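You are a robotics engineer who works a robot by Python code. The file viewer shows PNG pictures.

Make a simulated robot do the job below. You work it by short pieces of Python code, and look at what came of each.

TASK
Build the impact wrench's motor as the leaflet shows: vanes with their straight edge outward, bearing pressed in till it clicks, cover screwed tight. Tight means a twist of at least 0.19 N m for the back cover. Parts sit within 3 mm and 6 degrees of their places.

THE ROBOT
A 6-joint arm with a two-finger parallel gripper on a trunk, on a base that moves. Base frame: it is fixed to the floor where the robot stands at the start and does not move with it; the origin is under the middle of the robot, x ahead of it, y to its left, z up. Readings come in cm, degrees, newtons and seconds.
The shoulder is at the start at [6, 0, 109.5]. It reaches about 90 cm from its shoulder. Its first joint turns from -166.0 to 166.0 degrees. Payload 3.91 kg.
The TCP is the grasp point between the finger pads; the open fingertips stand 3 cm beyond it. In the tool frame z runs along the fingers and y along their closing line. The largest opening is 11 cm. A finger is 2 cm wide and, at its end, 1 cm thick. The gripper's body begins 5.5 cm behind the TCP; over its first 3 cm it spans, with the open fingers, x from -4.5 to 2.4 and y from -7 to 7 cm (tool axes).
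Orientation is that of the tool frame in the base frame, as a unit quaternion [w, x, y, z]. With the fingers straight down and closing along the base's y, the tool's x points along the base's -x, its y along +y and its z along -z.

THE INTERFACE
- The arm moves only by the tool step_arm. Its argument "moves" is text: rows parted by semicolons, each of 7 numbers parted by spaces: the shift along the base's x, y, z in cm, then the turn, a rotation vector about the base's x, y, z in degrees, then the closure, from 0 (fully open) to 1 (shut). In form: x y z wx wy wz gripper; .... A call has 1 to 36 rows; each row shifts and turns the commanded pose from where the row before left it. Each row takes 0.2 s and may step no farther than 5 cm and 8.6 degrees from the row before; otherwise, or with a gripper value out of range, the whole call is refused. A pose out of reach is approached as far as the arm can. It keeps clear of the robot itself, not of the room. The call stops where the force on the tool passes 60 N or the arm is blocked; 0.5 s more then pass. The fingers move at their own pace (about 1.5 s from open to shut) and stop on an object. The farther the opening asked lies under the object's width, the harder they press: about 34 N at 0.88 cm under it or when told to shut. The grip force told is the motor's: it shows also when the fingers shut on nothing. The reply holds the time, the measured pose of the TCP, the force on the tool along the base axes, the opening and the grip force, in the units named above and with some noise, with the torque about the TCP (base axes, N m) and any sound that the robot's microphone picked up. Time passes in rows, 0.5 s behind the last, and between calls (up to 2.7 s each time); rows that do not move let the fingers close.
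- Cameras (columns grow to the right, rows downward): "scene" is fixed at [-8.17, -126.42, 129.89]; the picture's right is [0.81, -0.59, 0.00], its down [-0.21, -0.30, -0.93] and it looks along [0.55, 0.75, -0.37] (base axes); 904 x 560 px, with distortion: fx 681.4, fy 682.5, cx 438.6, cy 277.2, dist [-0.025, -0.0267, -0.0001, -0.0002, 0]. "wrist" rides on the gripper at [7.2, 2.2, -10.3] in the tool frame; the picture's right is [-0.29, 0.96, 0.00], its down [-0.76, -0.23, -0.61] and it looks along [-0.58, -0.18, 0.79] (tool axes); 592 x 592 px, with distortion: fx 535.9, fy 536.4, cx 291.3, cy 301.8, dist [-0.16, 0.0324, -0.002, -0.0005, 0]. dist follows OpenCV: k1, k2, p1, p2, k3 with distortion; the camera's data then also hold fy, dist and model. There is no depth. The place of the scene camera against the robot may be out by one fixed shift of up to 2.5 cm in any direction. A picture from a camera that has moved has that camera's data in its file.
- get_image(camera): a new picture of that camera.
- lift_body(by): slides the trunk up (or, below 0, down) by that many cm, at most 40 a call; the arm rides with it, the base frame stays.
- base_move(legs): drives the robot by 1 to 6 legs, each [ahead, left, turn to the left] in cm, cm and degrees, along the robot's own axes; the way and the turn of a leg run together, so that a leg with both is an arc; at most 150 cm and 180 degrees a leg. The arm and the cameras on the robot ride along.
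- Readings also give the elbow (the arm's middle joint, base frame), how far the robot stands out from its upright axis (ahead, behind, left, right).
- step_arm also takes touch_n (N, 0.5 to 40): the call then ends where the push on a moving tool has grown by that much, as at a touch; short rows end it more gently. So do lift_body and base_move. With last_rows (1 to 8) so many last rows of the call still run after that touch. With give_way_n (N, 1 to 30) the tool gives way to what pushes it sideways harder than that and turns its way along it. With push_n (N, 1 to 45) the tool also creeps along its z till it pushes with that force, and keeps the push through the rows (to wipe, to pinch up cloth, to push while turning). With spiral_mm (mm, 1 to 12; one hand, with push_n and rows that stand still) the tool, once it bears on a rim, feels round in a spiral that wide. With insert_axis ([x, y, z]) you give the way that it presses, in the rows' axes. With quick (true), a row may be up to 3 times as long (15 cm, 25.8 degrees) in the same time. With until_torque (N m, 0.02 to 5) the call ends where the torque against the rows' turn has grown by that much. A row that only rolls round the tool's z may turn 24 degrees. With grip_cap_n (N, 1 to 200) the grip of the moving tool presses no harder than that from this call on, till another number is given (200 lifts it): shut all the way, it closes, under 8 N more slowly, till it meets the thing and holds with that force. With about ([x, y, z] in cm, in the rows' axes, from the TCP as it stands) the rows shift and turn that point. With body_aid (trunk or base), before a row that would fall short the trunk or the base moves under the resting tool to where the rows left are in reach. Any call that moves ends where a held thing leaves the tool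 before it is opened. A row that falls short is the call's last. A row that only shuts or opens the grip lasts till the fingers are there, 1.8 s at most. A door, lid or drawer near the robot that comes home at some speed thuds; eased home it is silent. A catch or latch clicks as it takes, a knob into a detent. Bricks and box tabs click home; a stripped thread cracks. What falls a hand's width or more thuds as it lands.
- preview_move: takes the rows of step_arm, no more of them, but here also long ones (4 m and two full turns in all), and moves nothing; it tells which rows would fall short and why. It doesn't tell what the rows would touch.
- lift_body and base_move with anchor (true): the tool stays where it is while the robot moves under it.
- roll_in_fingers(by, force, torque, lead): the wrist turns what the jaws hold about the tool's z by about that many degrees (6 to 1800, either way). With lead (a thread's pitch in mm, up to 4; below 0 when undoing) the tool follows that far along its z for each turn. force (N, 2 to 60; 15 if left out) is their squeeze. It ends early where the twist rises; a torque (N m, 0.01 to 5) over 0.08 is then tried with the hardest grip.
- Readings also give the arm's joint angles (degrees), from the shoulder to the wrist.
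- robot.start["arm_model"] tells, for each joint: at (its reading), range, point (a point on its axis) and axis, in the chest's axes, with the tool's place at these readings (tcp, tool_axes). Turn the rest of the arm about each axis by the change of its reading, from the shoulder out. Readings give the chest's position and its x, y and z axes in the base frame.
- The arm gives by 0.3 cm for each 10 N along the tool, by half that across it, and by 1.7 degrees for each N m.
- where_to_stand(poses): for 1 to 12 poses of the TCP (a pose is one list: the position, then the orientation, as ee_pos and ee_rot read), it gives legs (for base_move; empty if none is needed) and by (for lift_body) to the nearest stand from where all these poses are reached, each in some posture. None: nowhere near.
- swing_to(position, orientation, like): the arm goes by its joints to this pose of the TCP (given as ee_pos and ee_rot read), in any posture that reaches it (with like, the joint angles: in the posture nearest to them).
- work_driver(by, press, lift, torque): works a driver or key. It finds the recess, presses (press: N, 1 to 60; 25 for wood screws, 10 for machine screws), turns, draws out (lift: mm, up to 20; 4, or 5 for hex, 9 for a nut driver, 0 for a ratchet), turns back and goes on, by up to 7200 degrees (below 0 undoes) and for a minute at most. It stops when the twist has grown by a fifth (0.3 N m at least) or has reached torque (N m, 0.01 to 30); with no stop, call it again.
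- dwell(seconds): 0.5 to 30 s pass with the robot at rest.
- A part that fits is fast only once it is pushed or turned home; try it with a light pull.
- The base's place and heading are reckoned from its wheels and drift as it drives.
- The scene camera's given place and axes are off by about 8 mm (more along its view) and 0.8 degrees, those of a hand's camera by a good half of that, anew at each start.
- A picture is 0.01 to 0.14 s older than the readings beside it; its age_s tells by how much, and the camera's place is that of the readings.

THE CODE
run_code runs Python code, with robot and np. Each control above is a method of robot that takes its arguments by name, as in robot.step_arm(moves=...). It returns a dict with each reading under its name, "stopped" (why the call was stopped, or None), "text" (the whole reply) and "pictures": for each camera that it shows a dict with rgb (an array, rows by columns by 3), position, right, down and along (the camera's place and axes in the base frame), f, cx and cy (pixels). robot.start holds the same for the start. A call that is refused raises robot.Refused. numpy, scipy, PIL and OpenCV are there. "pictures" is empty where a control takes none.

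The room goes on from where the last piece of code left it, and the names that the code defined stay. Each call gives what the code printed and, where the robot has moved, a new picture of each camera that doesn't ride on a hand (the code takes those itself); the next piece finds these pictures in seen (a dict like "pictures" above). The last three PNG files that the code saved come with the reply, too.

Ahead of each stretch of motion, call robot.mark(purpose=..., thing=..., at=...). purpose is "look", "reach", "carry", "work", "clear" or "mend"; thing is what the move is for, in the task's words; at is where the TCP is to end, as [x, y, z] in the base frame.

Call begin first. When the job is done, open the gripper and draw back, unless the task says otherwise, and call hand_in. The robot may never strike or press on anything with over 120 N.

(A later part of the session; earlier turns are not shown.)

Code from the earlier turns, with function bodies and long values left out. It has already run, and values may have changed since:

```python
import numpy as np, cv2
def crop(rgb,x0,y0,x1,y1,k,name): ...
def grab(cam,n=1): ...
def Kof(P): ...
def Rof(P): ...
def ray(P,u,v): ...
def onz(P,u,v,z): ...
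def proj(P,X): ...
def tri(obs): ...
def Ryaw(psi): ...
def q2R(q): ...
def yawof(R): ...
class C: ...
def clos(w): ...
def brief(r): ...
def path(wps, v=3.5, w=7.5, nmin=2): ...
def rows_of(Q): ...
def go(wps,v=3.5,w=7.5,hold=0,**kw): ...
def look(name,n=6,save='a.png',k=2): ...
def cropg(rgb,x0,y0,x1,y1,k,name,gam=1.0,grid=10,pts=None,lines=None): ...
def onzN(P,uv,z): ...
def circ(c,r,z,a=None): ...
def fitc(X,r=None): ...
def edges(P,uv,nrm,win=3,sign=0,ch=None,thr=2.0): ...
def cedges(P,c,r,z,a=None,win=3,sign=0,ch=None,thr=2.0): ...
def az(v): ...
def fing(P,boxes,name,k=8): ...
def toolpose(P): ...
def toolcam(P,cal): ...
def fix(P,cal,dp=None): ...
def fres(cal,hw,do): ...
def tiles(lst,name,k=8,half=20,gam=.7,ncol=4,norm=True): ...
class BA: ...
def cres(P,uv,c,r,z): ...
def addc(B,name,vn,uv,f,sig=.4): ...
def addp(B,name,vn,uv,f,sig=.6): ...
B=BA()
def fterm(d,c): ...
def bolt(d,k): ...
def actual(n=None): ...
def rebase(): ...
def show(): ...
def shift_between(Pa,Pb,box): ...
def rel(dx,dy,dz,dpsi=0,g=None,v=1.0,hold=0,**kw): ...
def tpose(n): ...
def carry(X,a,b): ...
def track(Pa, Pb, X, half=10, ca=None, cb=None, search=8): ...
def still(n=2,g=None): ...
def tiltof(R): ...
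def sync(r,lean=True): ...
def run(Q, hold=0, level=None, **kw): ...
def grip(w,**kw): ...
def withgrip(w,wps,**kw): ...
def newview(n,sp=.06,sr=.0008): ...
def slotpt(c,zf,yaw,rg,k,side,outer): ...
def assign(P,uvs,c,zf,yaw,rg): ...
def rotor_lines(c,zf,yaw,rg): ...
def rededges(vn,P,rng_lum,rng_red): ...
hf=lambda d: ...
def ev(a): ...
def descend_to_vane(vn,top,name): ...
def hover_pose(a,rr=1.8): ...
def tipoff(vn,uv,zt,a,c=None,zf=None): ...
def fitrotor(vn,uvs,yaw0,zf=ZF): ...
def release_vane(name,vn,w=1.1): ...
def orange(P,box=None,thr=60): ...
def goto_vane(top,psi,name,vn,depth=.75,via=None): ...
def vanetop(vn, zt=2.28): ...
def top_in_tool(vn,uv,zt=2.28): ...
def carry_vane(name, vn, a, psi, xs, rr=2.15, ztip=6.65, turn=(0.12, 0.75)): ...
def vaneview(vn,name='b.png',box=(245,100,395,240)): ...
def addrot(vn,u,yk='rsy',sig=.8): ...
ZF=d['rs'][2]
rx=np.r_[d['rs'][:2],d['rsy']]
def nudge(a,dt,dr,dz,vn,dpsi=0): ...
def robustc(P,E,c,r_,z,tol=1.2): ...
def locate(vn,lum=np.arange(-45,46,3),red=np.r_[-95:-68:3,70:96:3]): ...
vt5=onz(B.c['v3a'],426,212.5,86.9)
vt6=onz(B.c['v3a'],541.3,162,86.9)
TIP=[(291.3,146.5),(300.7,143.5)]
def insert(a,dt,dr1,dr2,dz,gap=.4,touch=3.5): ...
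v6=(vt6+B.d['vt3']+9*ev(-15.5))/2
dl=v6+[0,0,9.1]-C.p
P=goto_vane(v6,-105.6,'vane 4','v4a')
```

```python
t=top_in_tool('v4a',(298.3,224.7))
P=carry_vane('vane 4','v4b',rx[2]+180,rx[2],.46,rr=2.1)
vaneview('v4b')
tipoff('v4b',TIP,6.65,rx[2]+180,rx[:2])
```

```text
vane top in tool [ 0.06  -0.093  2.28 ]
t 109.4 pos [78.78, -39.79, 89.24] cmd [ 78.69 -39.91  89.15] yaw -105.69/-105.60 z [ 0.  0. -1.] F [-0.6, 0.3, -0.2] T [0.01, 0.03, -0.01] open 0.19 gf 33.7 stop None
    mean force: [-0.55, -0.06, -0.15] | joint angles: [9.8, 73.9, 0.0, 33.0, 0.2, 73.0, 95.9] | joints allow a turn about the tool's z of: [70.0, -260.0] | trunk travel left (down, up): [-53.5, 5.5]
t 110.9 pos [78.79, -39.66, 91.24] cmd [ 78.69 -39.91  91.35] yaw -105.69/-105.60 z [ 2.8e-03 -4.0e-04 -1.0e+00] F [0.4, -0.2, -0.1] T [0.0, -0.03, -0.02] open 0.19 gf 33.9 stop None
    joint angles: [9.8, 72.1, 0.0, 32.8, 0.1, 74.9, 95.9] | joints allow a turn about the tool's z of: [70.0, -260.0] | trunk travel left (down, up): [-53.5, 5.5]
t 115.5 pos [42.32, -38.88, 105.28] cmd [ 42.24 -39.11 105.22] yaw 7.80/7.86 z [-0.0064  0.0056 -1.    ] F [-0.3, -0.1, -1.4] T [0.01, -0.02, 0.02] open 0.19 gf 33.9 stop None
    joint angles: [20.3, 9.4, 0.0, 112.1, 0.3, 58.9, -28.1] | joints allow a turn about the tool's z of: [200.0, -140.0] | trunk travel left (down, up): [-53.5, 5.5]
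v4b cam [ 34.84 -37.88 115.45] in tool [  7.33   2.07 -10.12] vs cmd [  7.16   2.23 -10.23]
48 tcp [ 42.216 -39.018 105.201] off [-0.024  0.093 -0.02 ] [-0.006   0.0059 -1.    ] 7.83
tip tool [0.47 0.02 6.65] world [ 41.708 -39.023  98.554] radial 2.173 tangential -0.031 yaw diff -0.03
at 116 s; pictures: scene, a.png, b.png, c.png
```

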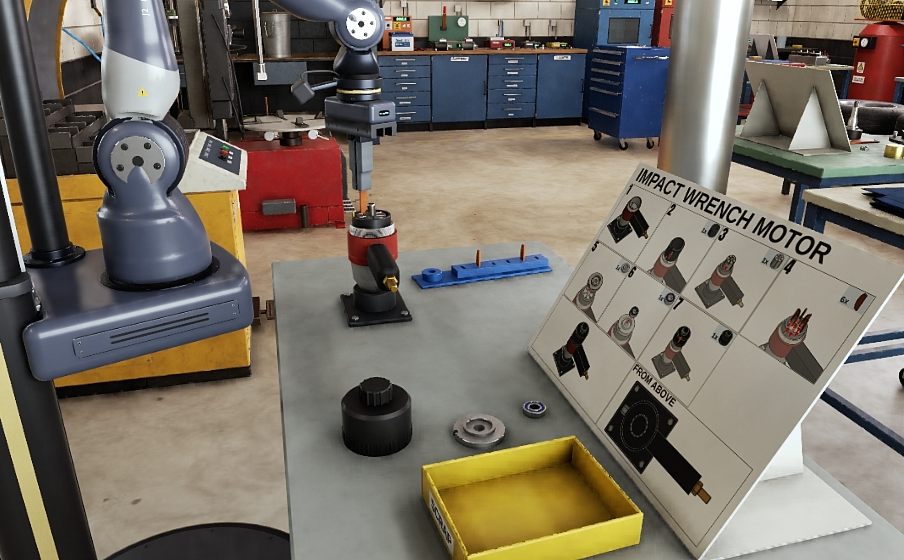

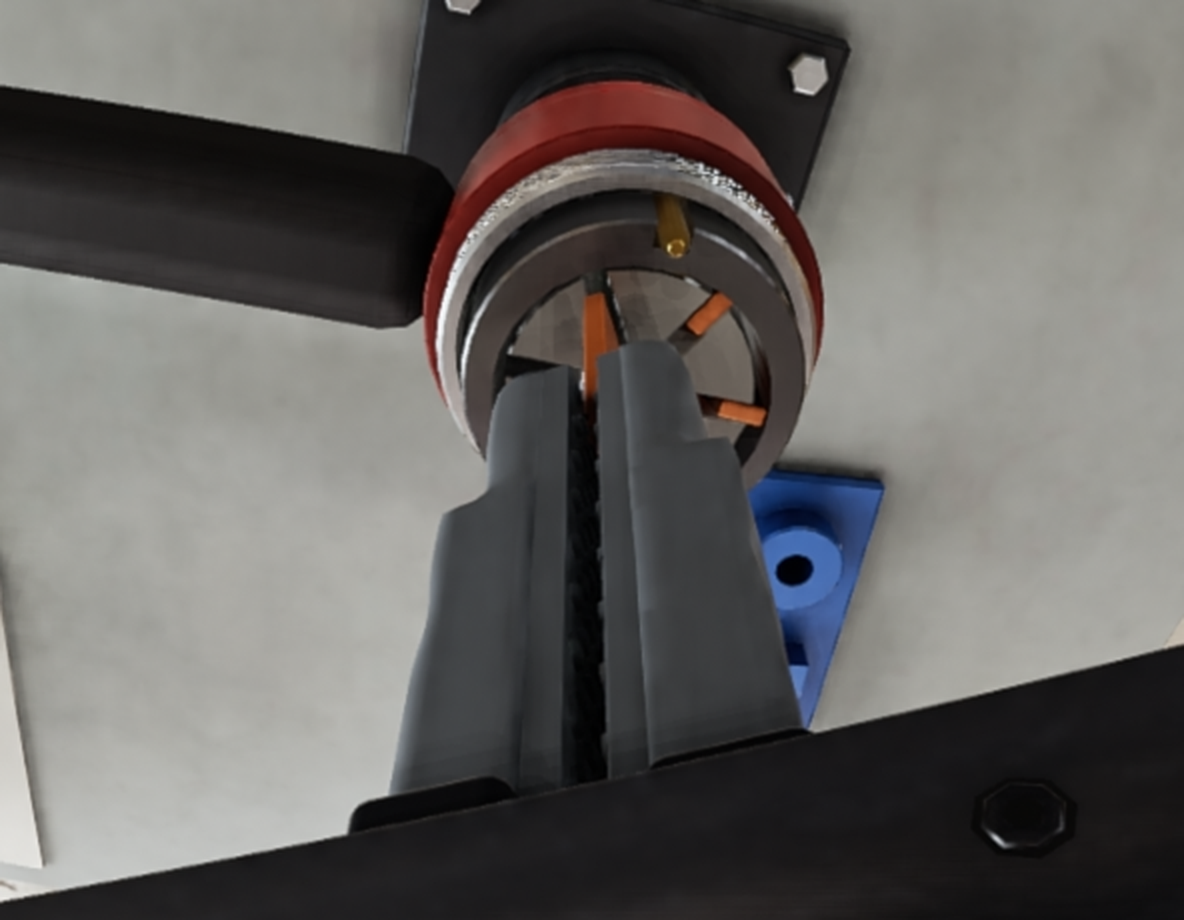

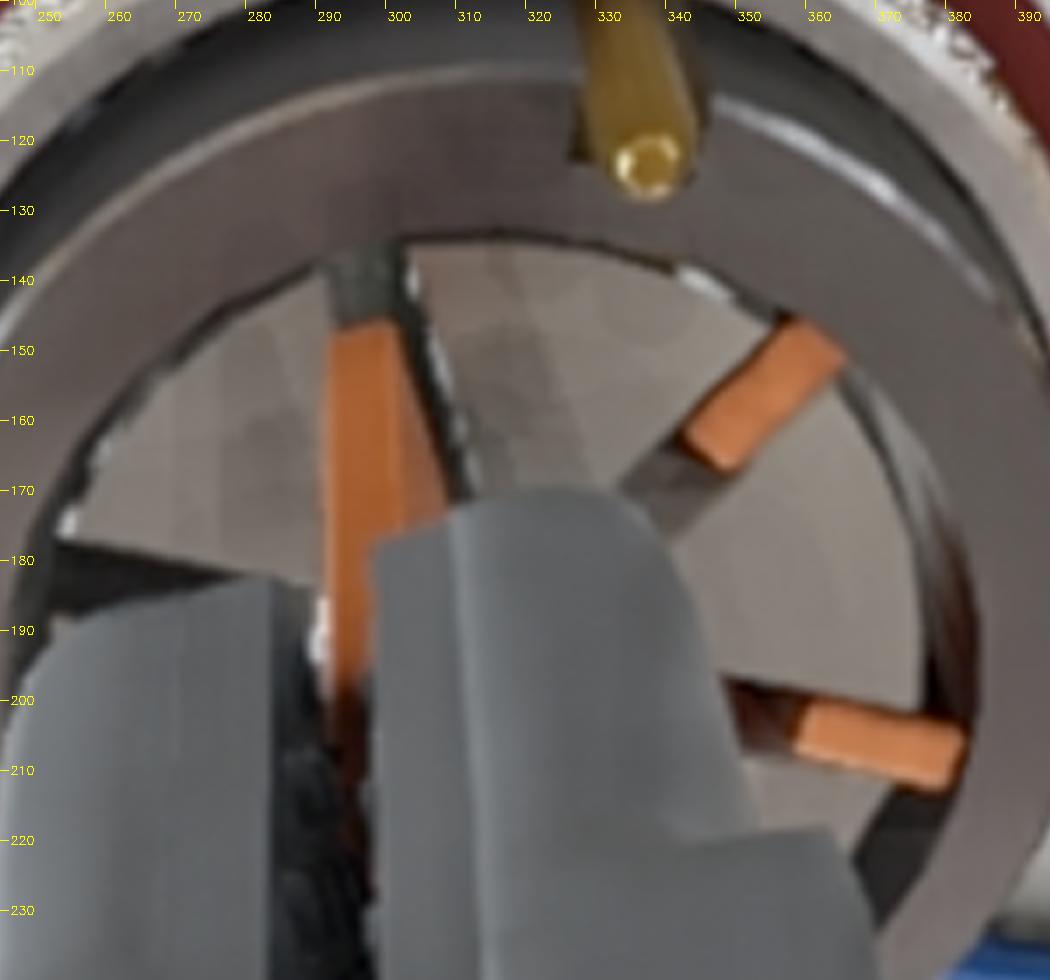

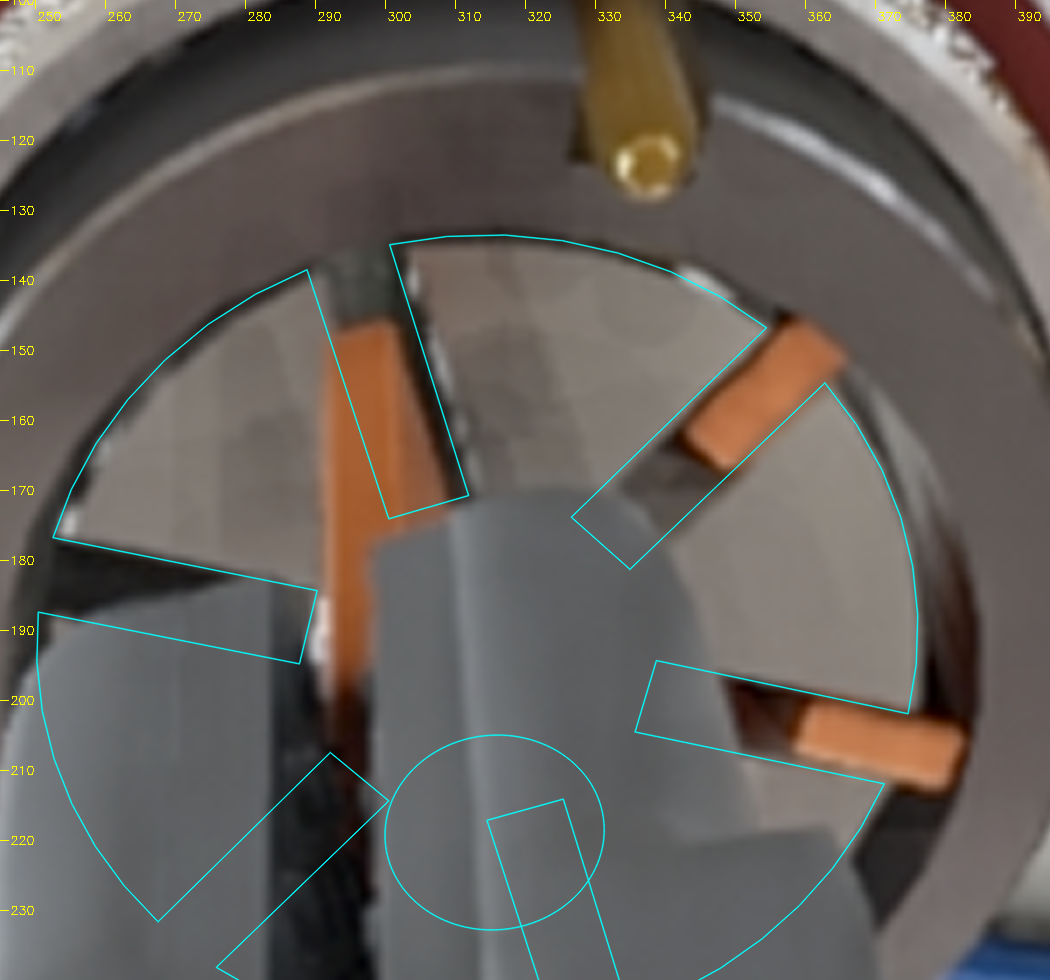

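```python
rx4=fitrotor('v4b',[(290.3,138.7),(302.3,135),(252.8,176.8),(251,187.8),(376.3,202)],rx[2],ZF)
TIP4=[(291.8,148),(301,145.2)]
tipoff('v4b',TIP4,6.65,rx4[2]+180,rx4[:2])
P=B.c['v4b']; print('wall',np.linalg.norm(onz(P,296,135.2,ZF+.1)[:2]-rx4[:2]))
```

```text
rotor [ 43.876 -38.719   7.818] rms 0.67
tip tool [0.416 0.017 6.65 ] world [ 41.762 -39.019  98.553] radial 2.135 tangential 0.009 yaw diff 0.02
wall 2.2619250586550046
at 116 s; pictures: none, as the robot has not moved
```

```python
r=insert(rx[2]+180,0,-.03,0.0,3.4,gap=.78); P=look('v4c',save='b.png')
if not r['stopped']:
    E=locate('v4c'); B.solve([],False); tipoff('v4c',TIP4,6.65,rx4[2]+180,rx4[:2])
```

```text
t 118.6 pos [42.29, -38.77, 101.98] cmd [ 42.24 -39.11 101.82] yaw 7.80/7.86 z [-0.0065  0.0076 -1.    ] F [-1.1, -0.5, 0.1] T [-0.01, 0.06, 0.02] open 0.19 gf 33.7 stop None
    joint angles: [20.1, 13.5, 0.0, 114.8, 0.2, 52.2, -27.9] | joints allow a turn about the tool's z of: [200.0, -140.0] | trunk travel left (down, up): [-53.5, 5.5]
v4c cam [ 34.78 -37.88 112.16] in tool [  7.38   1.99 -10.12] vs cmd [  7.22   2.24 -10.34]
tip tool [0.415 0.017 6.65 ] world [ 41.718 -38.963  95.2  ] radial 2.171 tangential -0.053 yaw diff -0.10
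at 119 s; pictures: scene, b.png
```

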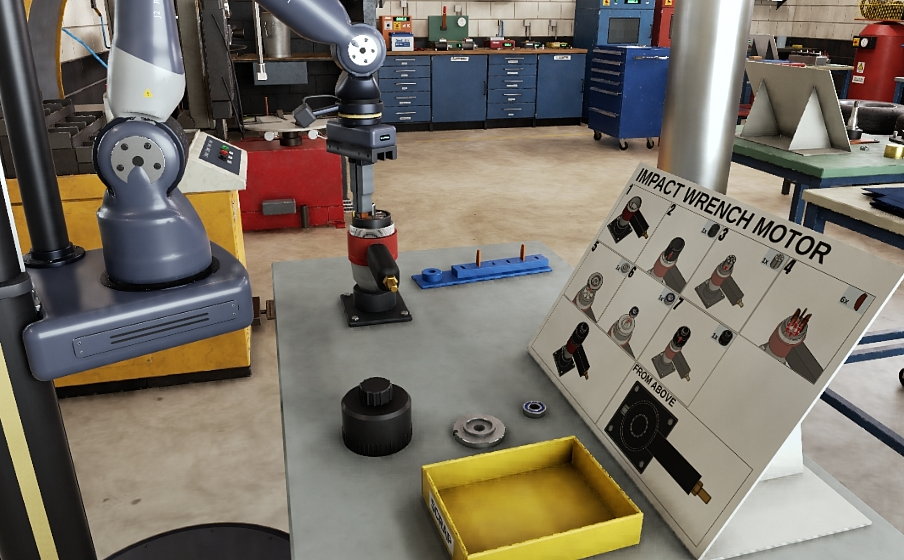

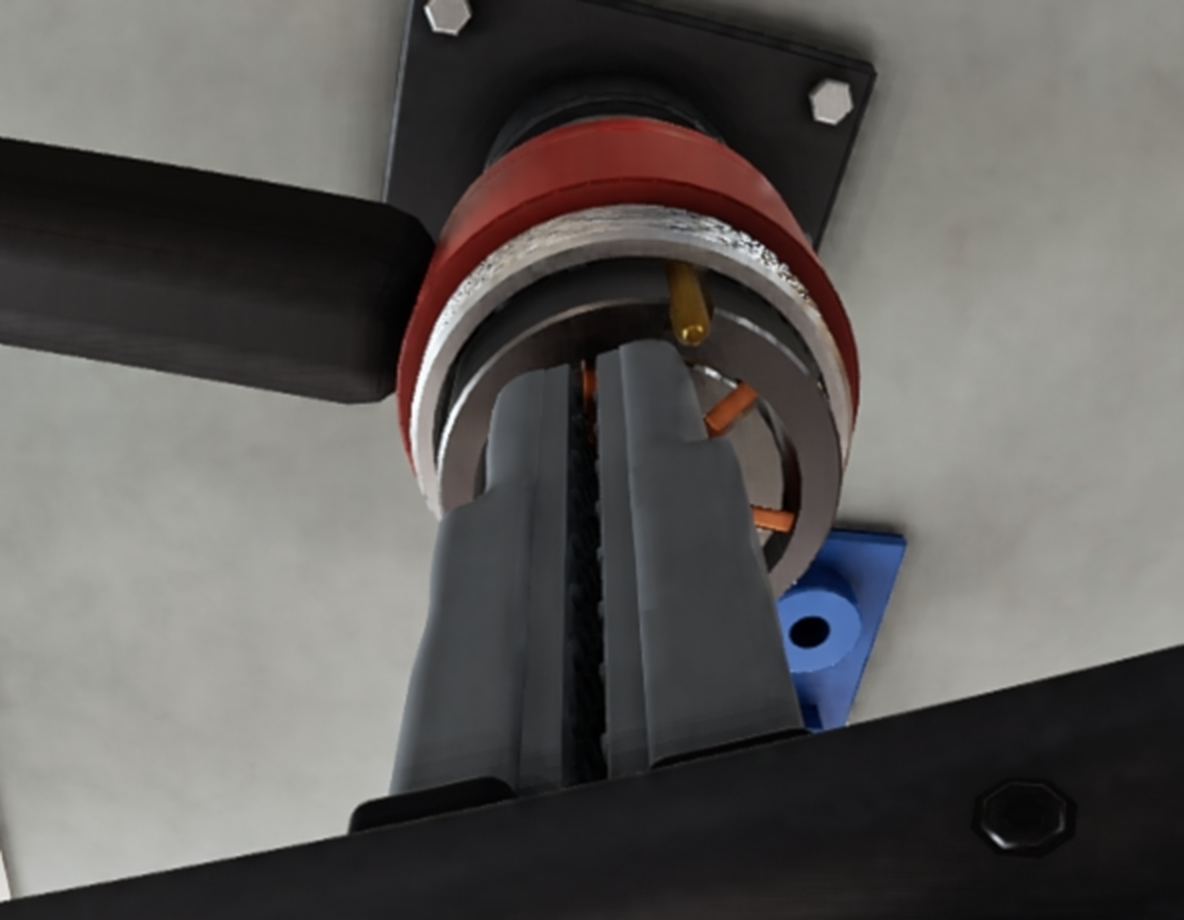

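```python
P=release_vane('vane 4','v4d',w=.9); vaneview('v4d',box=(225,100,385,260))
```

```text
t 120.3 pos [42.37, -38.95, 105.18] cmd [ 42.24 -39.11 105.  ] yaw 7.80/7.86 z [-4.e-03 -3.e-04 -1.e+00] F [0.1, 0.5, -0.8] T [0.01, 0.02, 0.0] open 2.01 gf 0.0 stop None
    joint angles: [20.2, 9.2, 0.0, 112.5, 0.0, 58.5, -27.9] | joints allow a turn about the tool's z of: [200.0, -140.0] | trunk travel left (down, up): [-53.5, 5.5]
v4d cam [ 34.53 -37.89 115.46] in tool [  7.66   2.12 -10.25] vs cmd [  7.47   2.26 -10.46]
48 tcp [ 42.096 -39.014 105.162] off [-0.145  0.096  0.162] [-2.5e-03  4.0e-04 -1.0e+00] 7.79
at 120 s; pictures: scene, a.png, b.png, c.png
```

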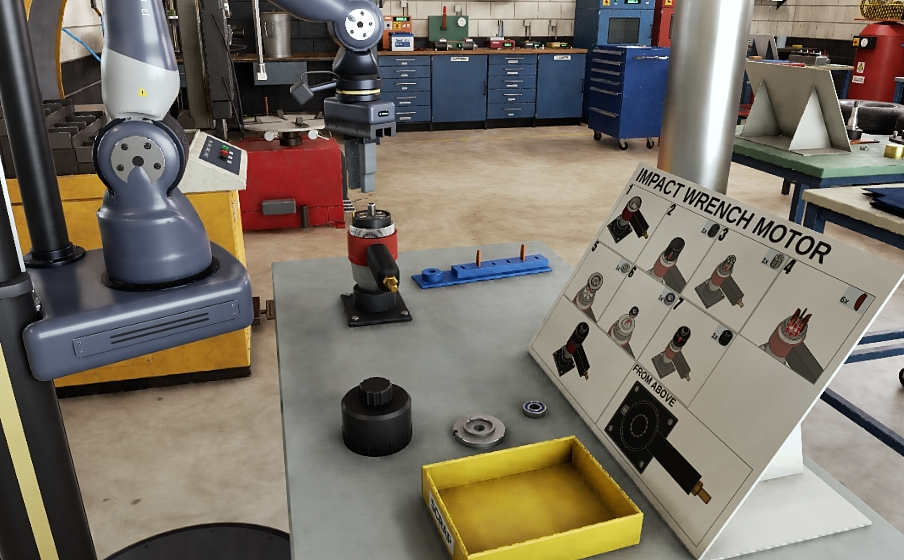

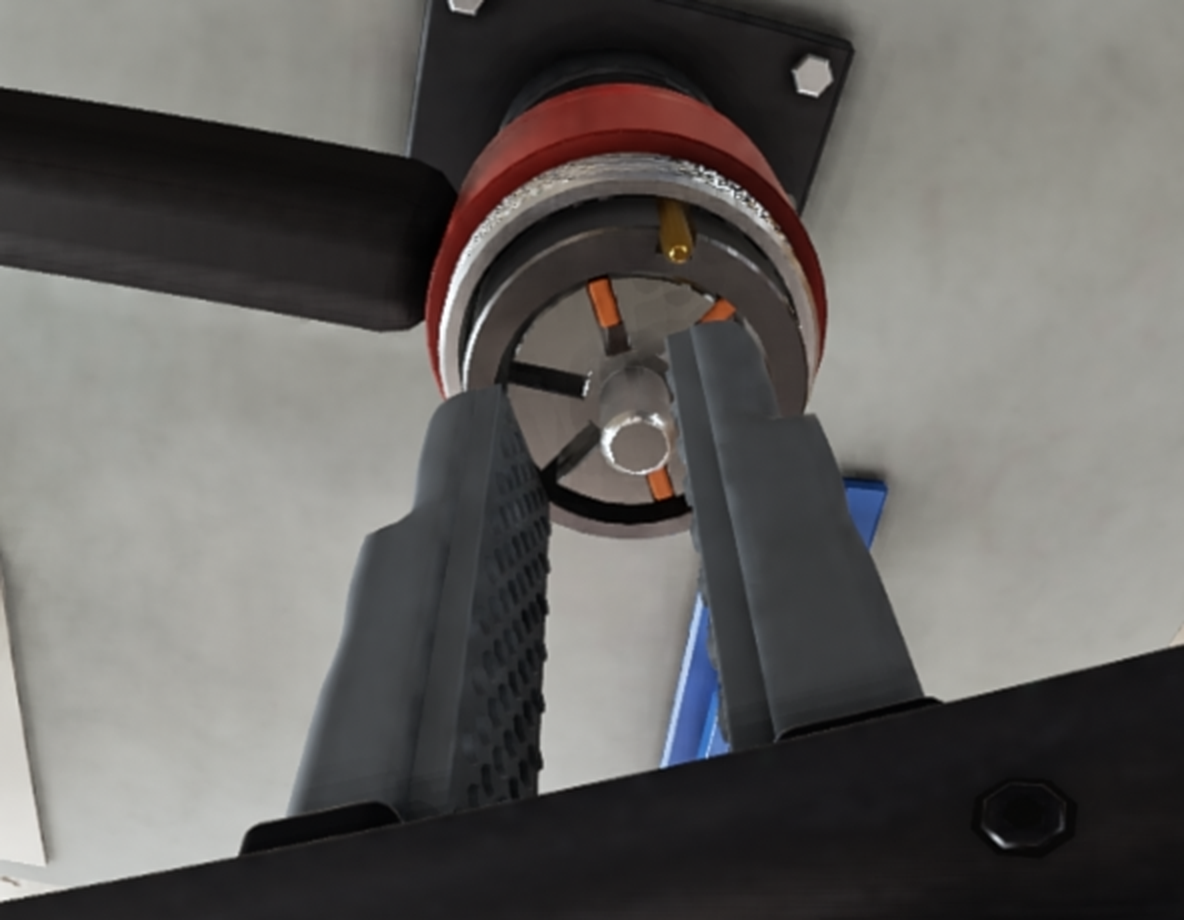

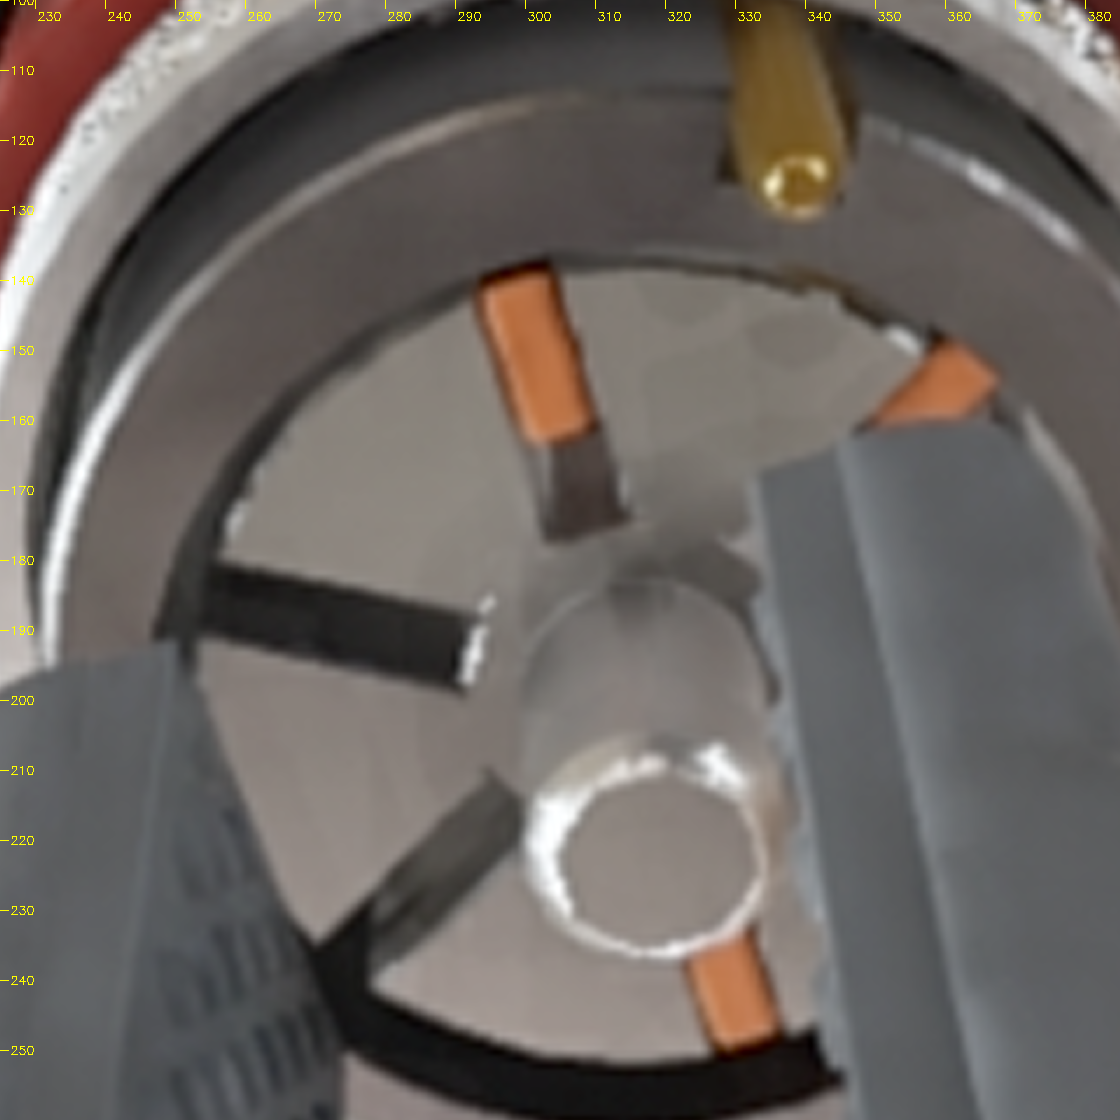

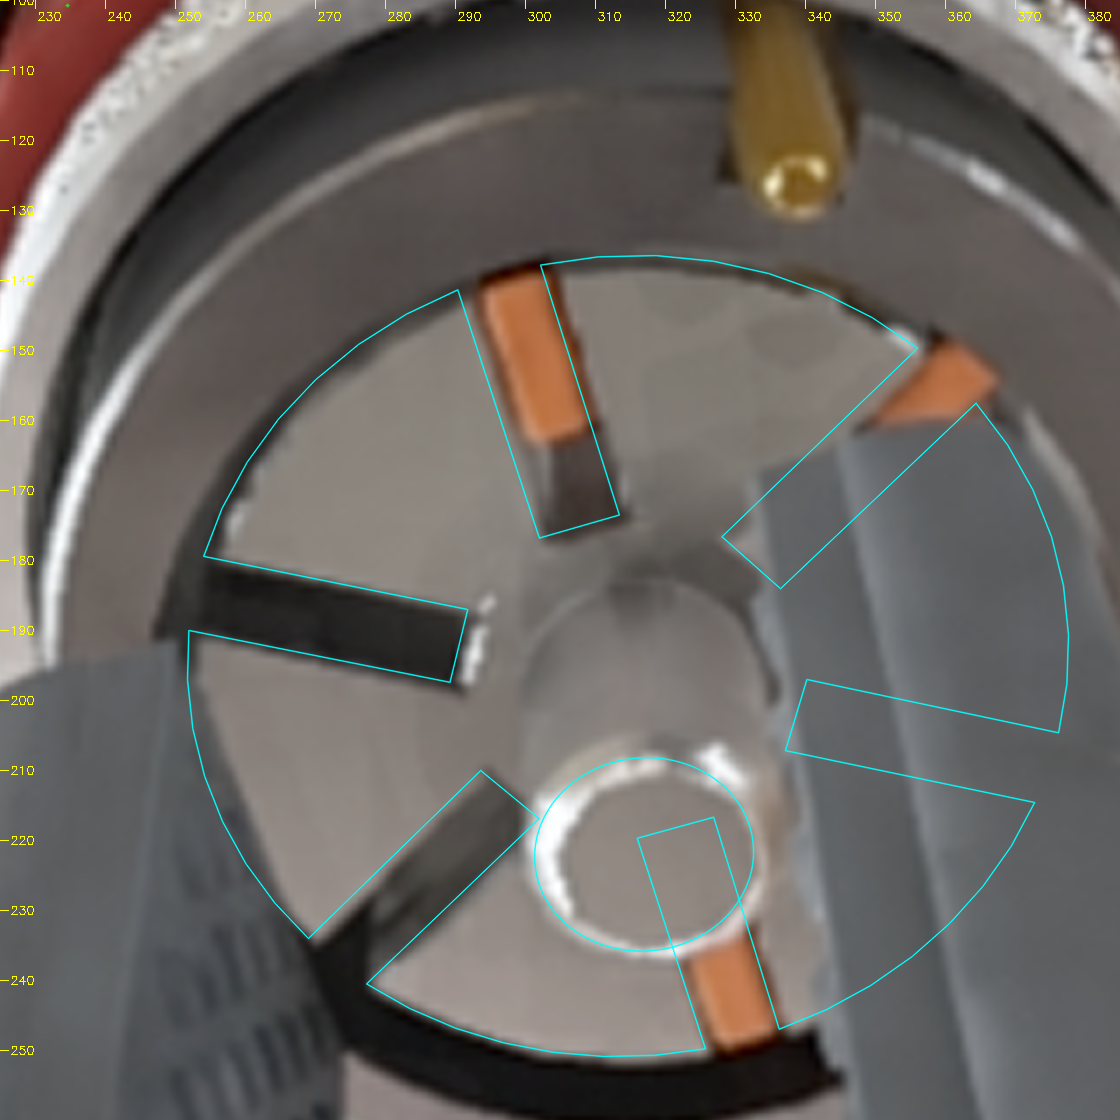

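```python
OFFR=np.array([-.03,.13,0])
v5=(vt5+B.d['vt2']+9*ev(-15.5))/2; v5[2]=86.9
P=goto_vane(v5,74.4,'vane 5','v5a')
cropg(P['rgb'],260,150,340,260,9,'c.png',.8,5)
```

```text
t 123.9 pos [75.78, -39.29, 91.09] cmd [ 75.63 -39.53  91.  ] yaw 74.31/74.40 z [-0.01 -0.   -1.  ] F [-0.2, 1.6, 0.1] T [-0.02, 0.05, -0.02] open 2.01 gf 0.1 stop None
    joint angles: [9.8, 66.8, 0.0, 44.5, -0.1, 69.2, -84.0] | joints allow a turn about the tool's z of: [250.0, -80.0] | trunk travel left (down, up): [-53.5, 5.5]
t 125.2 pos [75.61, -39.35, 89.35] cmd [ 75.63 -39.53  89.15] yaw 74.31/74.40 z [-0.01 -0.   -1.  ] F [0.4, -0.1, 0.2] T [0.02, 0.01, -0.03] open 2.01 gf 0.0 stop None
    joint angles: [9.9, 68.1, 0.0, 44.9, -0.1, 67.5, -84.0] | joints allow a turn about the tool's z of: [250.0, -80.0] | trunk travel left (down, up): [-53.5, 5.5]
v5a cam [ 71.49 -45.78  99.57] in tool [  7.33   2.33 -10.18] vs cmd [  7.13   2.31 -10.42]
at 125 s; pictures: scene, a.png, c.png
```

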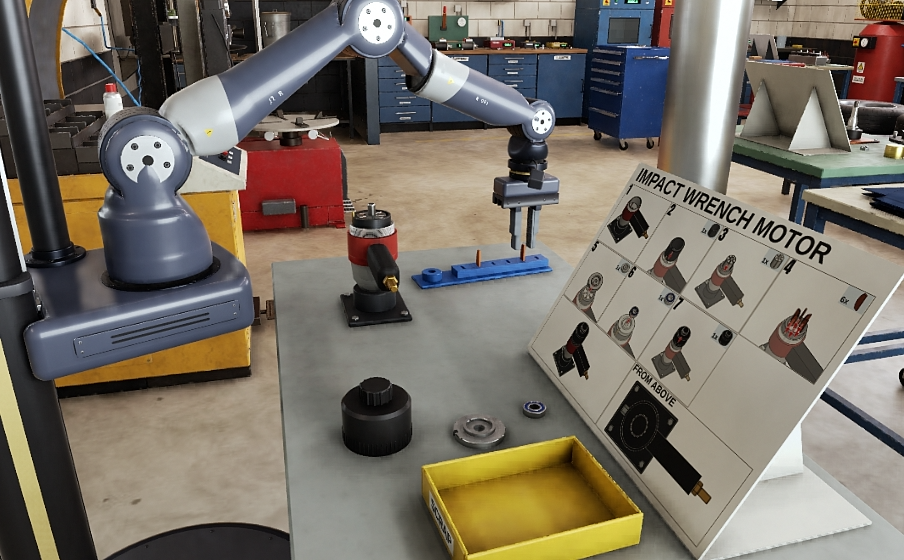

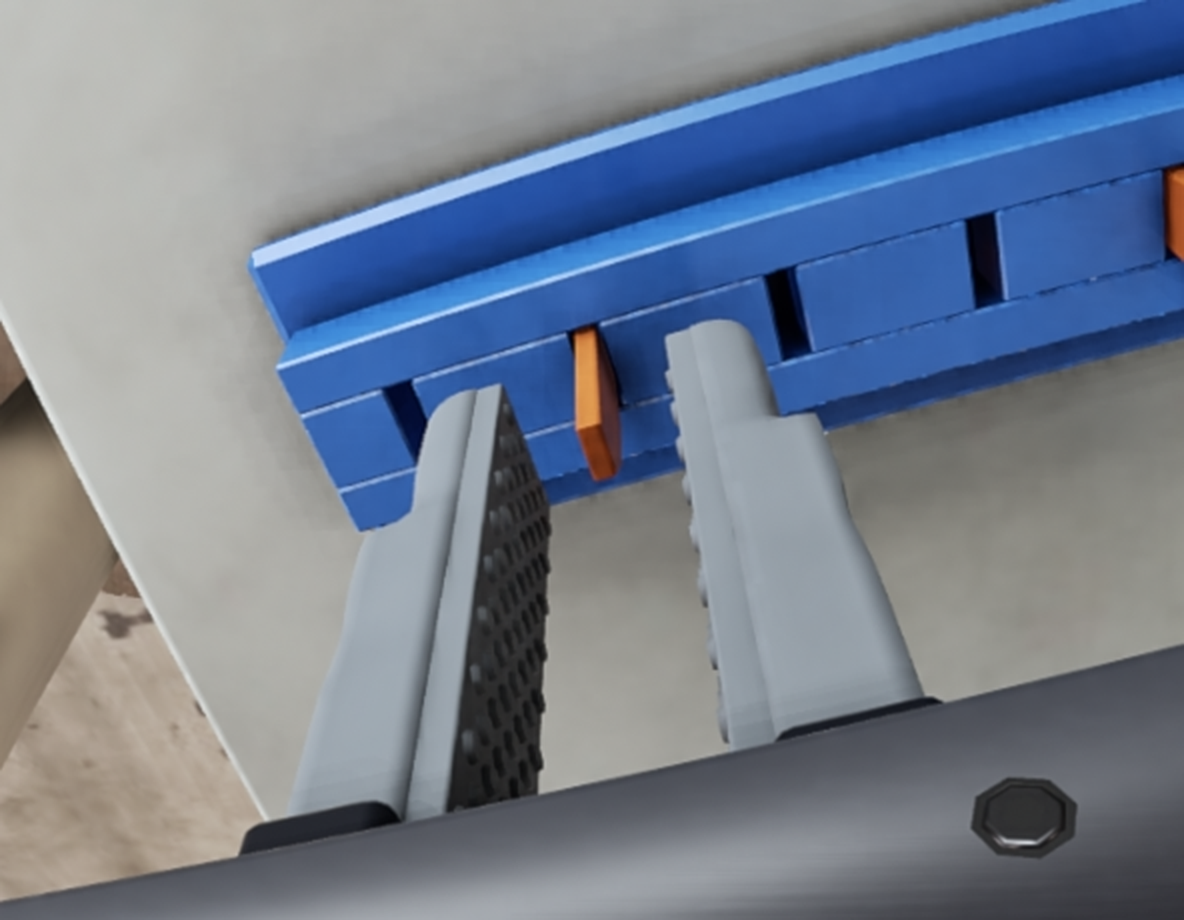

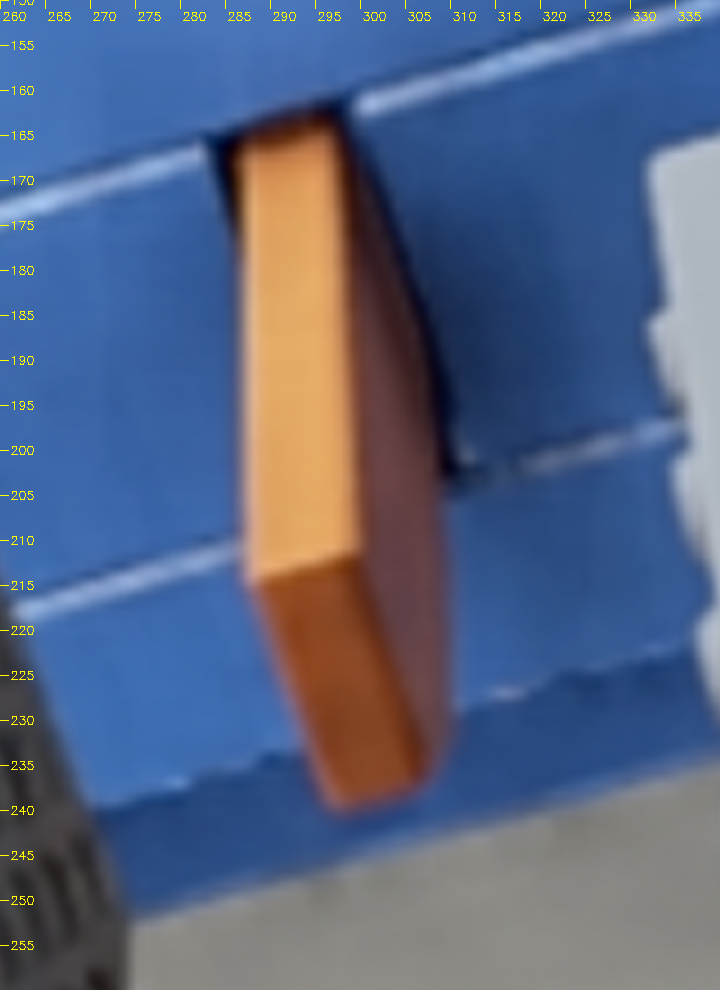

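```python
t=top_in_tool('v5a',(297.7,226.2))
rx=np.array([43.87,-38.74,7.85])
P=carry_vane('vane 5','v5b',rx[2]+300,rx[2]+120,.43,rr=2.15)
vaneview('v5b')
tipoff('v5b',TIP4,6.65,rx[2]+300,rx[:2])
```

```text
vane top in tool [ 0.024 -0.12   2.28 ]
t 125.7 pos [75.72, -39.47, 89.31] cmd [ 75.63 -39.53  89.15] yaw 74.31/74.40 z [-0.0052 -0.0064 -1.    ] F [0.4, -0.1, 1.9] T [-0.01, -0.03, 0.01] open 0.21 gf 34.1 stop None
    mean force: [-0.01, 0.12, 0.33] | joint angles: [9.8, 68.0, 0.0, 45.2, -0.4, 66.9, -83.8] | joints allow a turn about the tool's z of: [250.0, -80.0] | trunk travel left (down, up): [-53.5, 5.5]
t 127.2 pos [75.65, -39.46, 91.57] cmd [ 75.63 -39.53  91.35] yaw 74.31/74.40 z [-0.0052 -0.0064 -1.    ] F [0.4, 0.6, -0.5] T [-0.01, 0.03, 0.0] open 0.2 gf 34.0 stop None
    joint angles: [9.8, 66.0, 0.0, 45.0, -0.4, 69.1, -83.8] | joints allow a turn about the tool's z of: [250.0, -80.0] | trunk travel left (down, up): [-53.5, 5.5]
t 130.9 pos [45.0, -39.9, 105.23] cmd [ 44.93 -40.23 105.22] yaw 127.79/127.85 z [ 0.     -0.0045 -1.    ] F [-0.5, -0.4, 1.4] T [0.03, 0.02, 0.01] open 0.2 gf 34.1 stop None
    joint angles: [19.9, 13.4, 0.0, 107.6, -0.3, 58.9, -147.4] | joints allow a turn about the tool's z of: [320.0, -20.0] | trunk travel left (down, up): [-53.5, 5.5]
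v5b cam [ 47.48 -47.01 115.49] in tool [  7.17   2.43 -10.23] vs cmd [  6.92   2.14 -10.27]
49 tcp [ 44.903 -40.017 105.182] off [-0.022  0.211 -0.039] [-5.0e-04 -3.4e-03 -1.0e+00] 127.72
tip tool [0.416 0.017 6.65 ] world [ 45.142 -40.379  98.533] radial 2.074 tangential -0.001 yaw diff -0.13
at 131 s; pictures: scene, a.png, b.png, c.png
```

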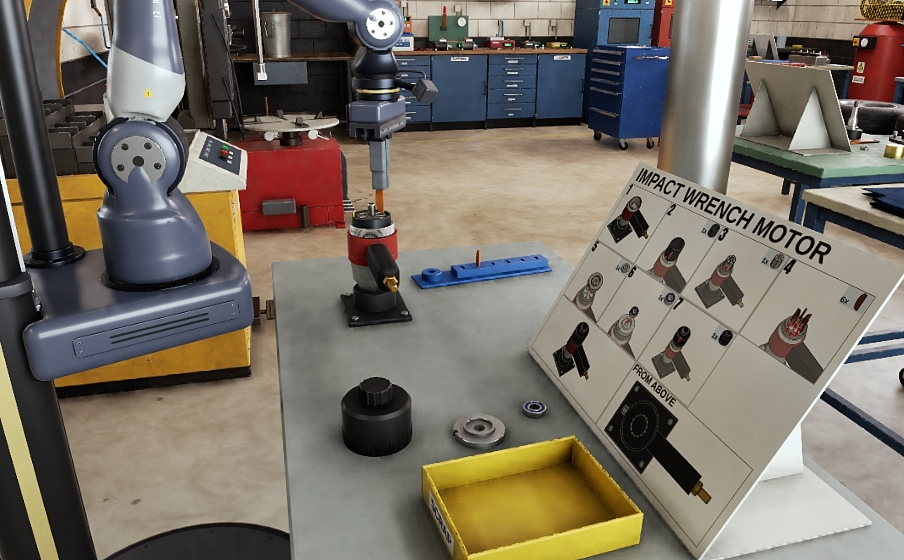

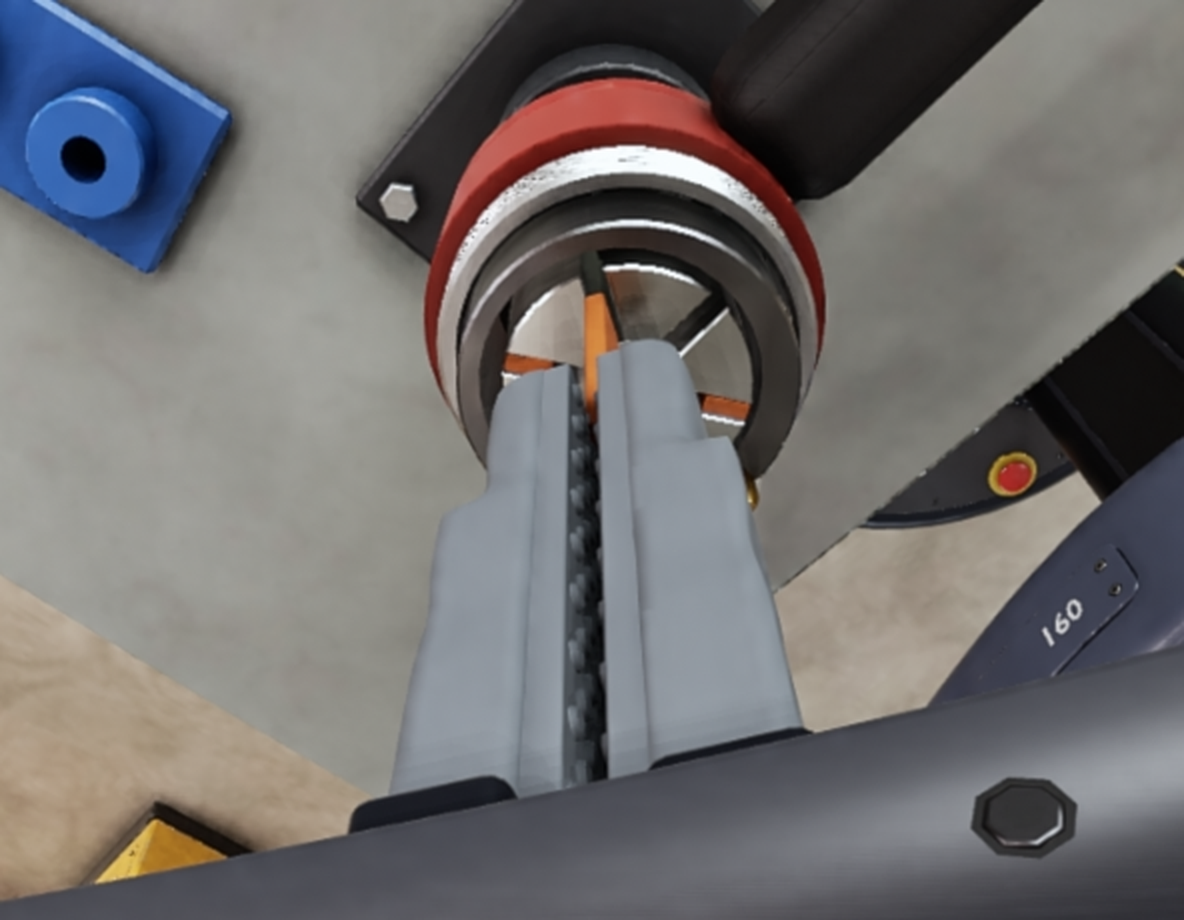

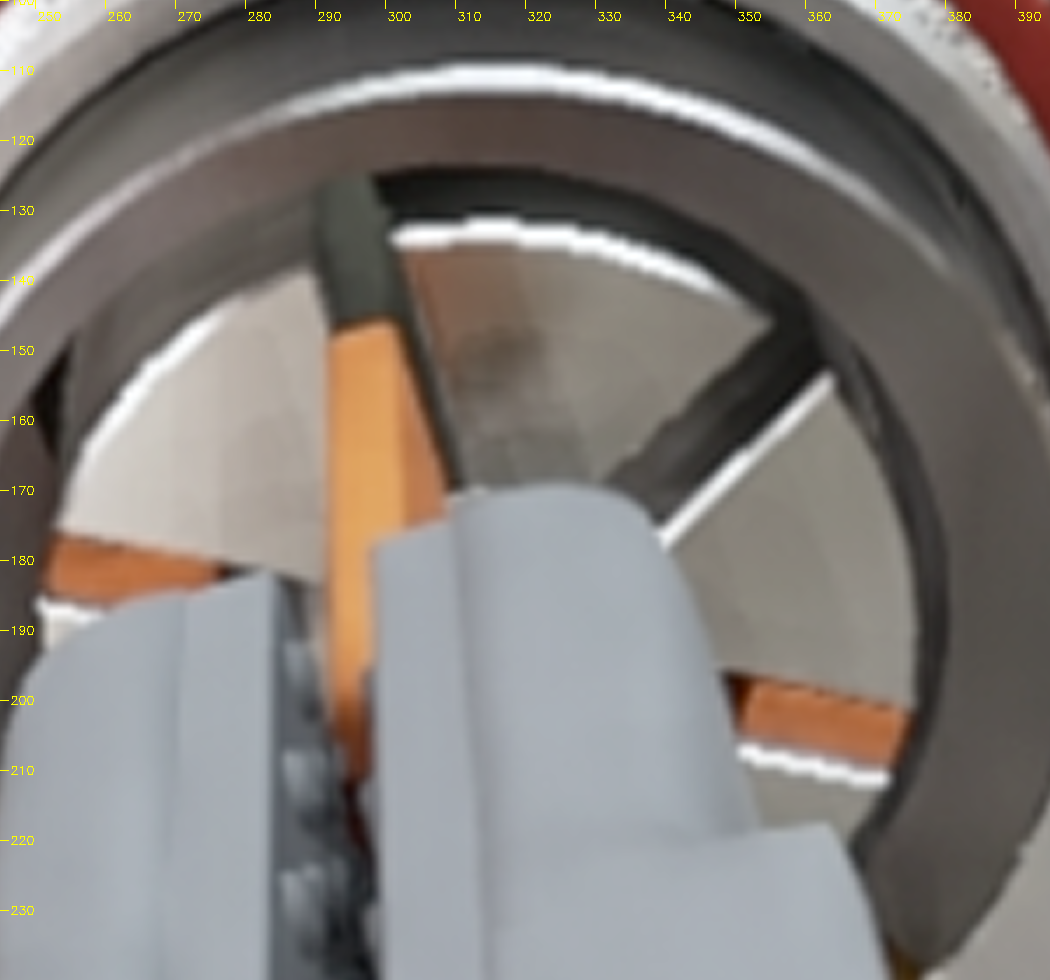

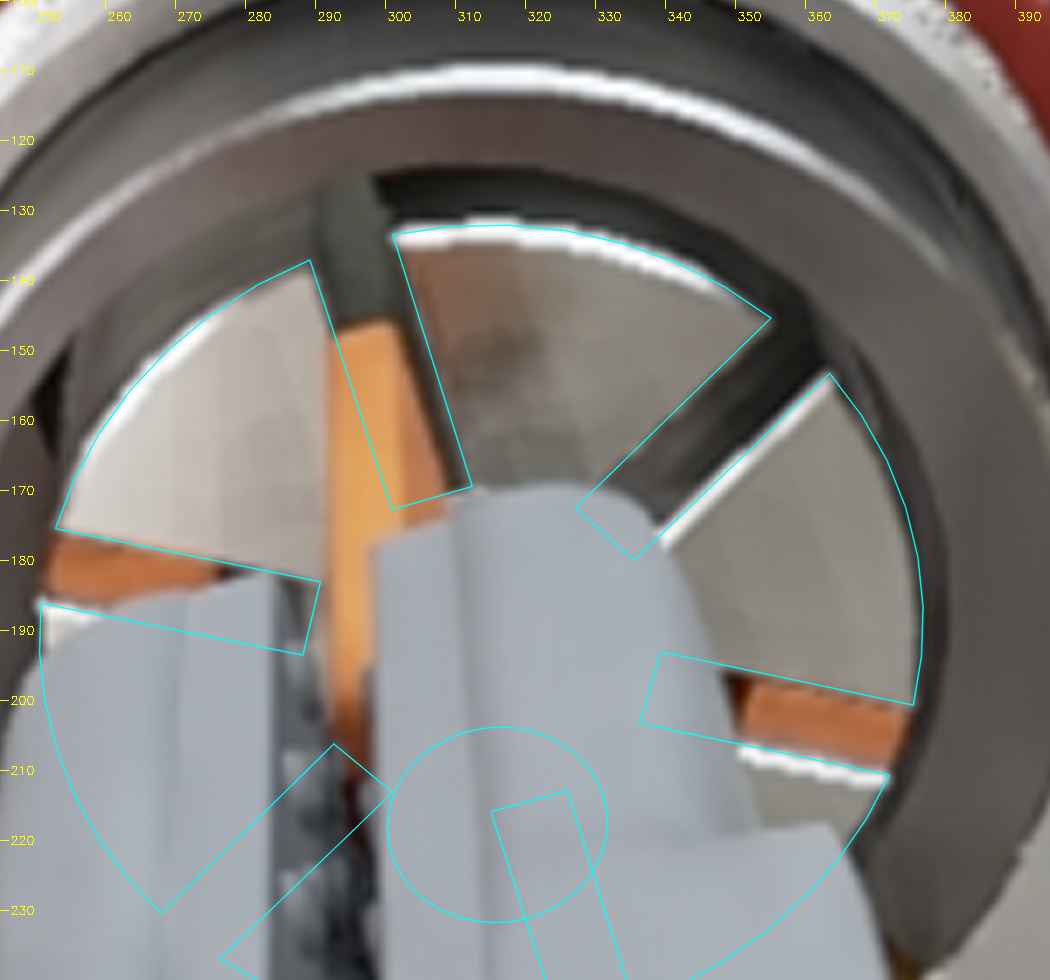

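```python
r=insert(rx[2]+300,0,.06,.17,4.08,gap=.76); P=look('v5c',save='b.png')
if not r['stopped']:
    E=locate('v5c'); B.solve([],False); tipoff('v5c',TIP4,6.65,rx[2]+300,rx[:2])
```

```text
t 134.2 pos [45.08, -40.19, 101.22] cmd [ 45.03 -40.36 101.14] yaw 127.79/127.85 z [ 0.     -0.0045 -1.    ] F [-0.2, -0.3, 0.2] T [0.01, 0.0, -0.02] open 0.2 gf 34.1 stop None
    joint angles: [20.3, 18.2, 0.0, 110.4, -0.2, 51.3, -147.8] | joints allow a turn about the tool's z of: [320.0, -20.0] | trunk travel left (down, up): [-53.5, 5.5]
v5c cam [ 47.67 -47.23 111.45] in tool [  7.19   2.3  -10.2 ] vs cmd [  7.04   2.13 -10.31]
tip tool [0.417 0.017 6.65 ] world [ 45.249 -40.653  94.525] radial 2.357 tangential -0.085 yaw diff -0.11
at 134 s; pictures: scene, b.png
```

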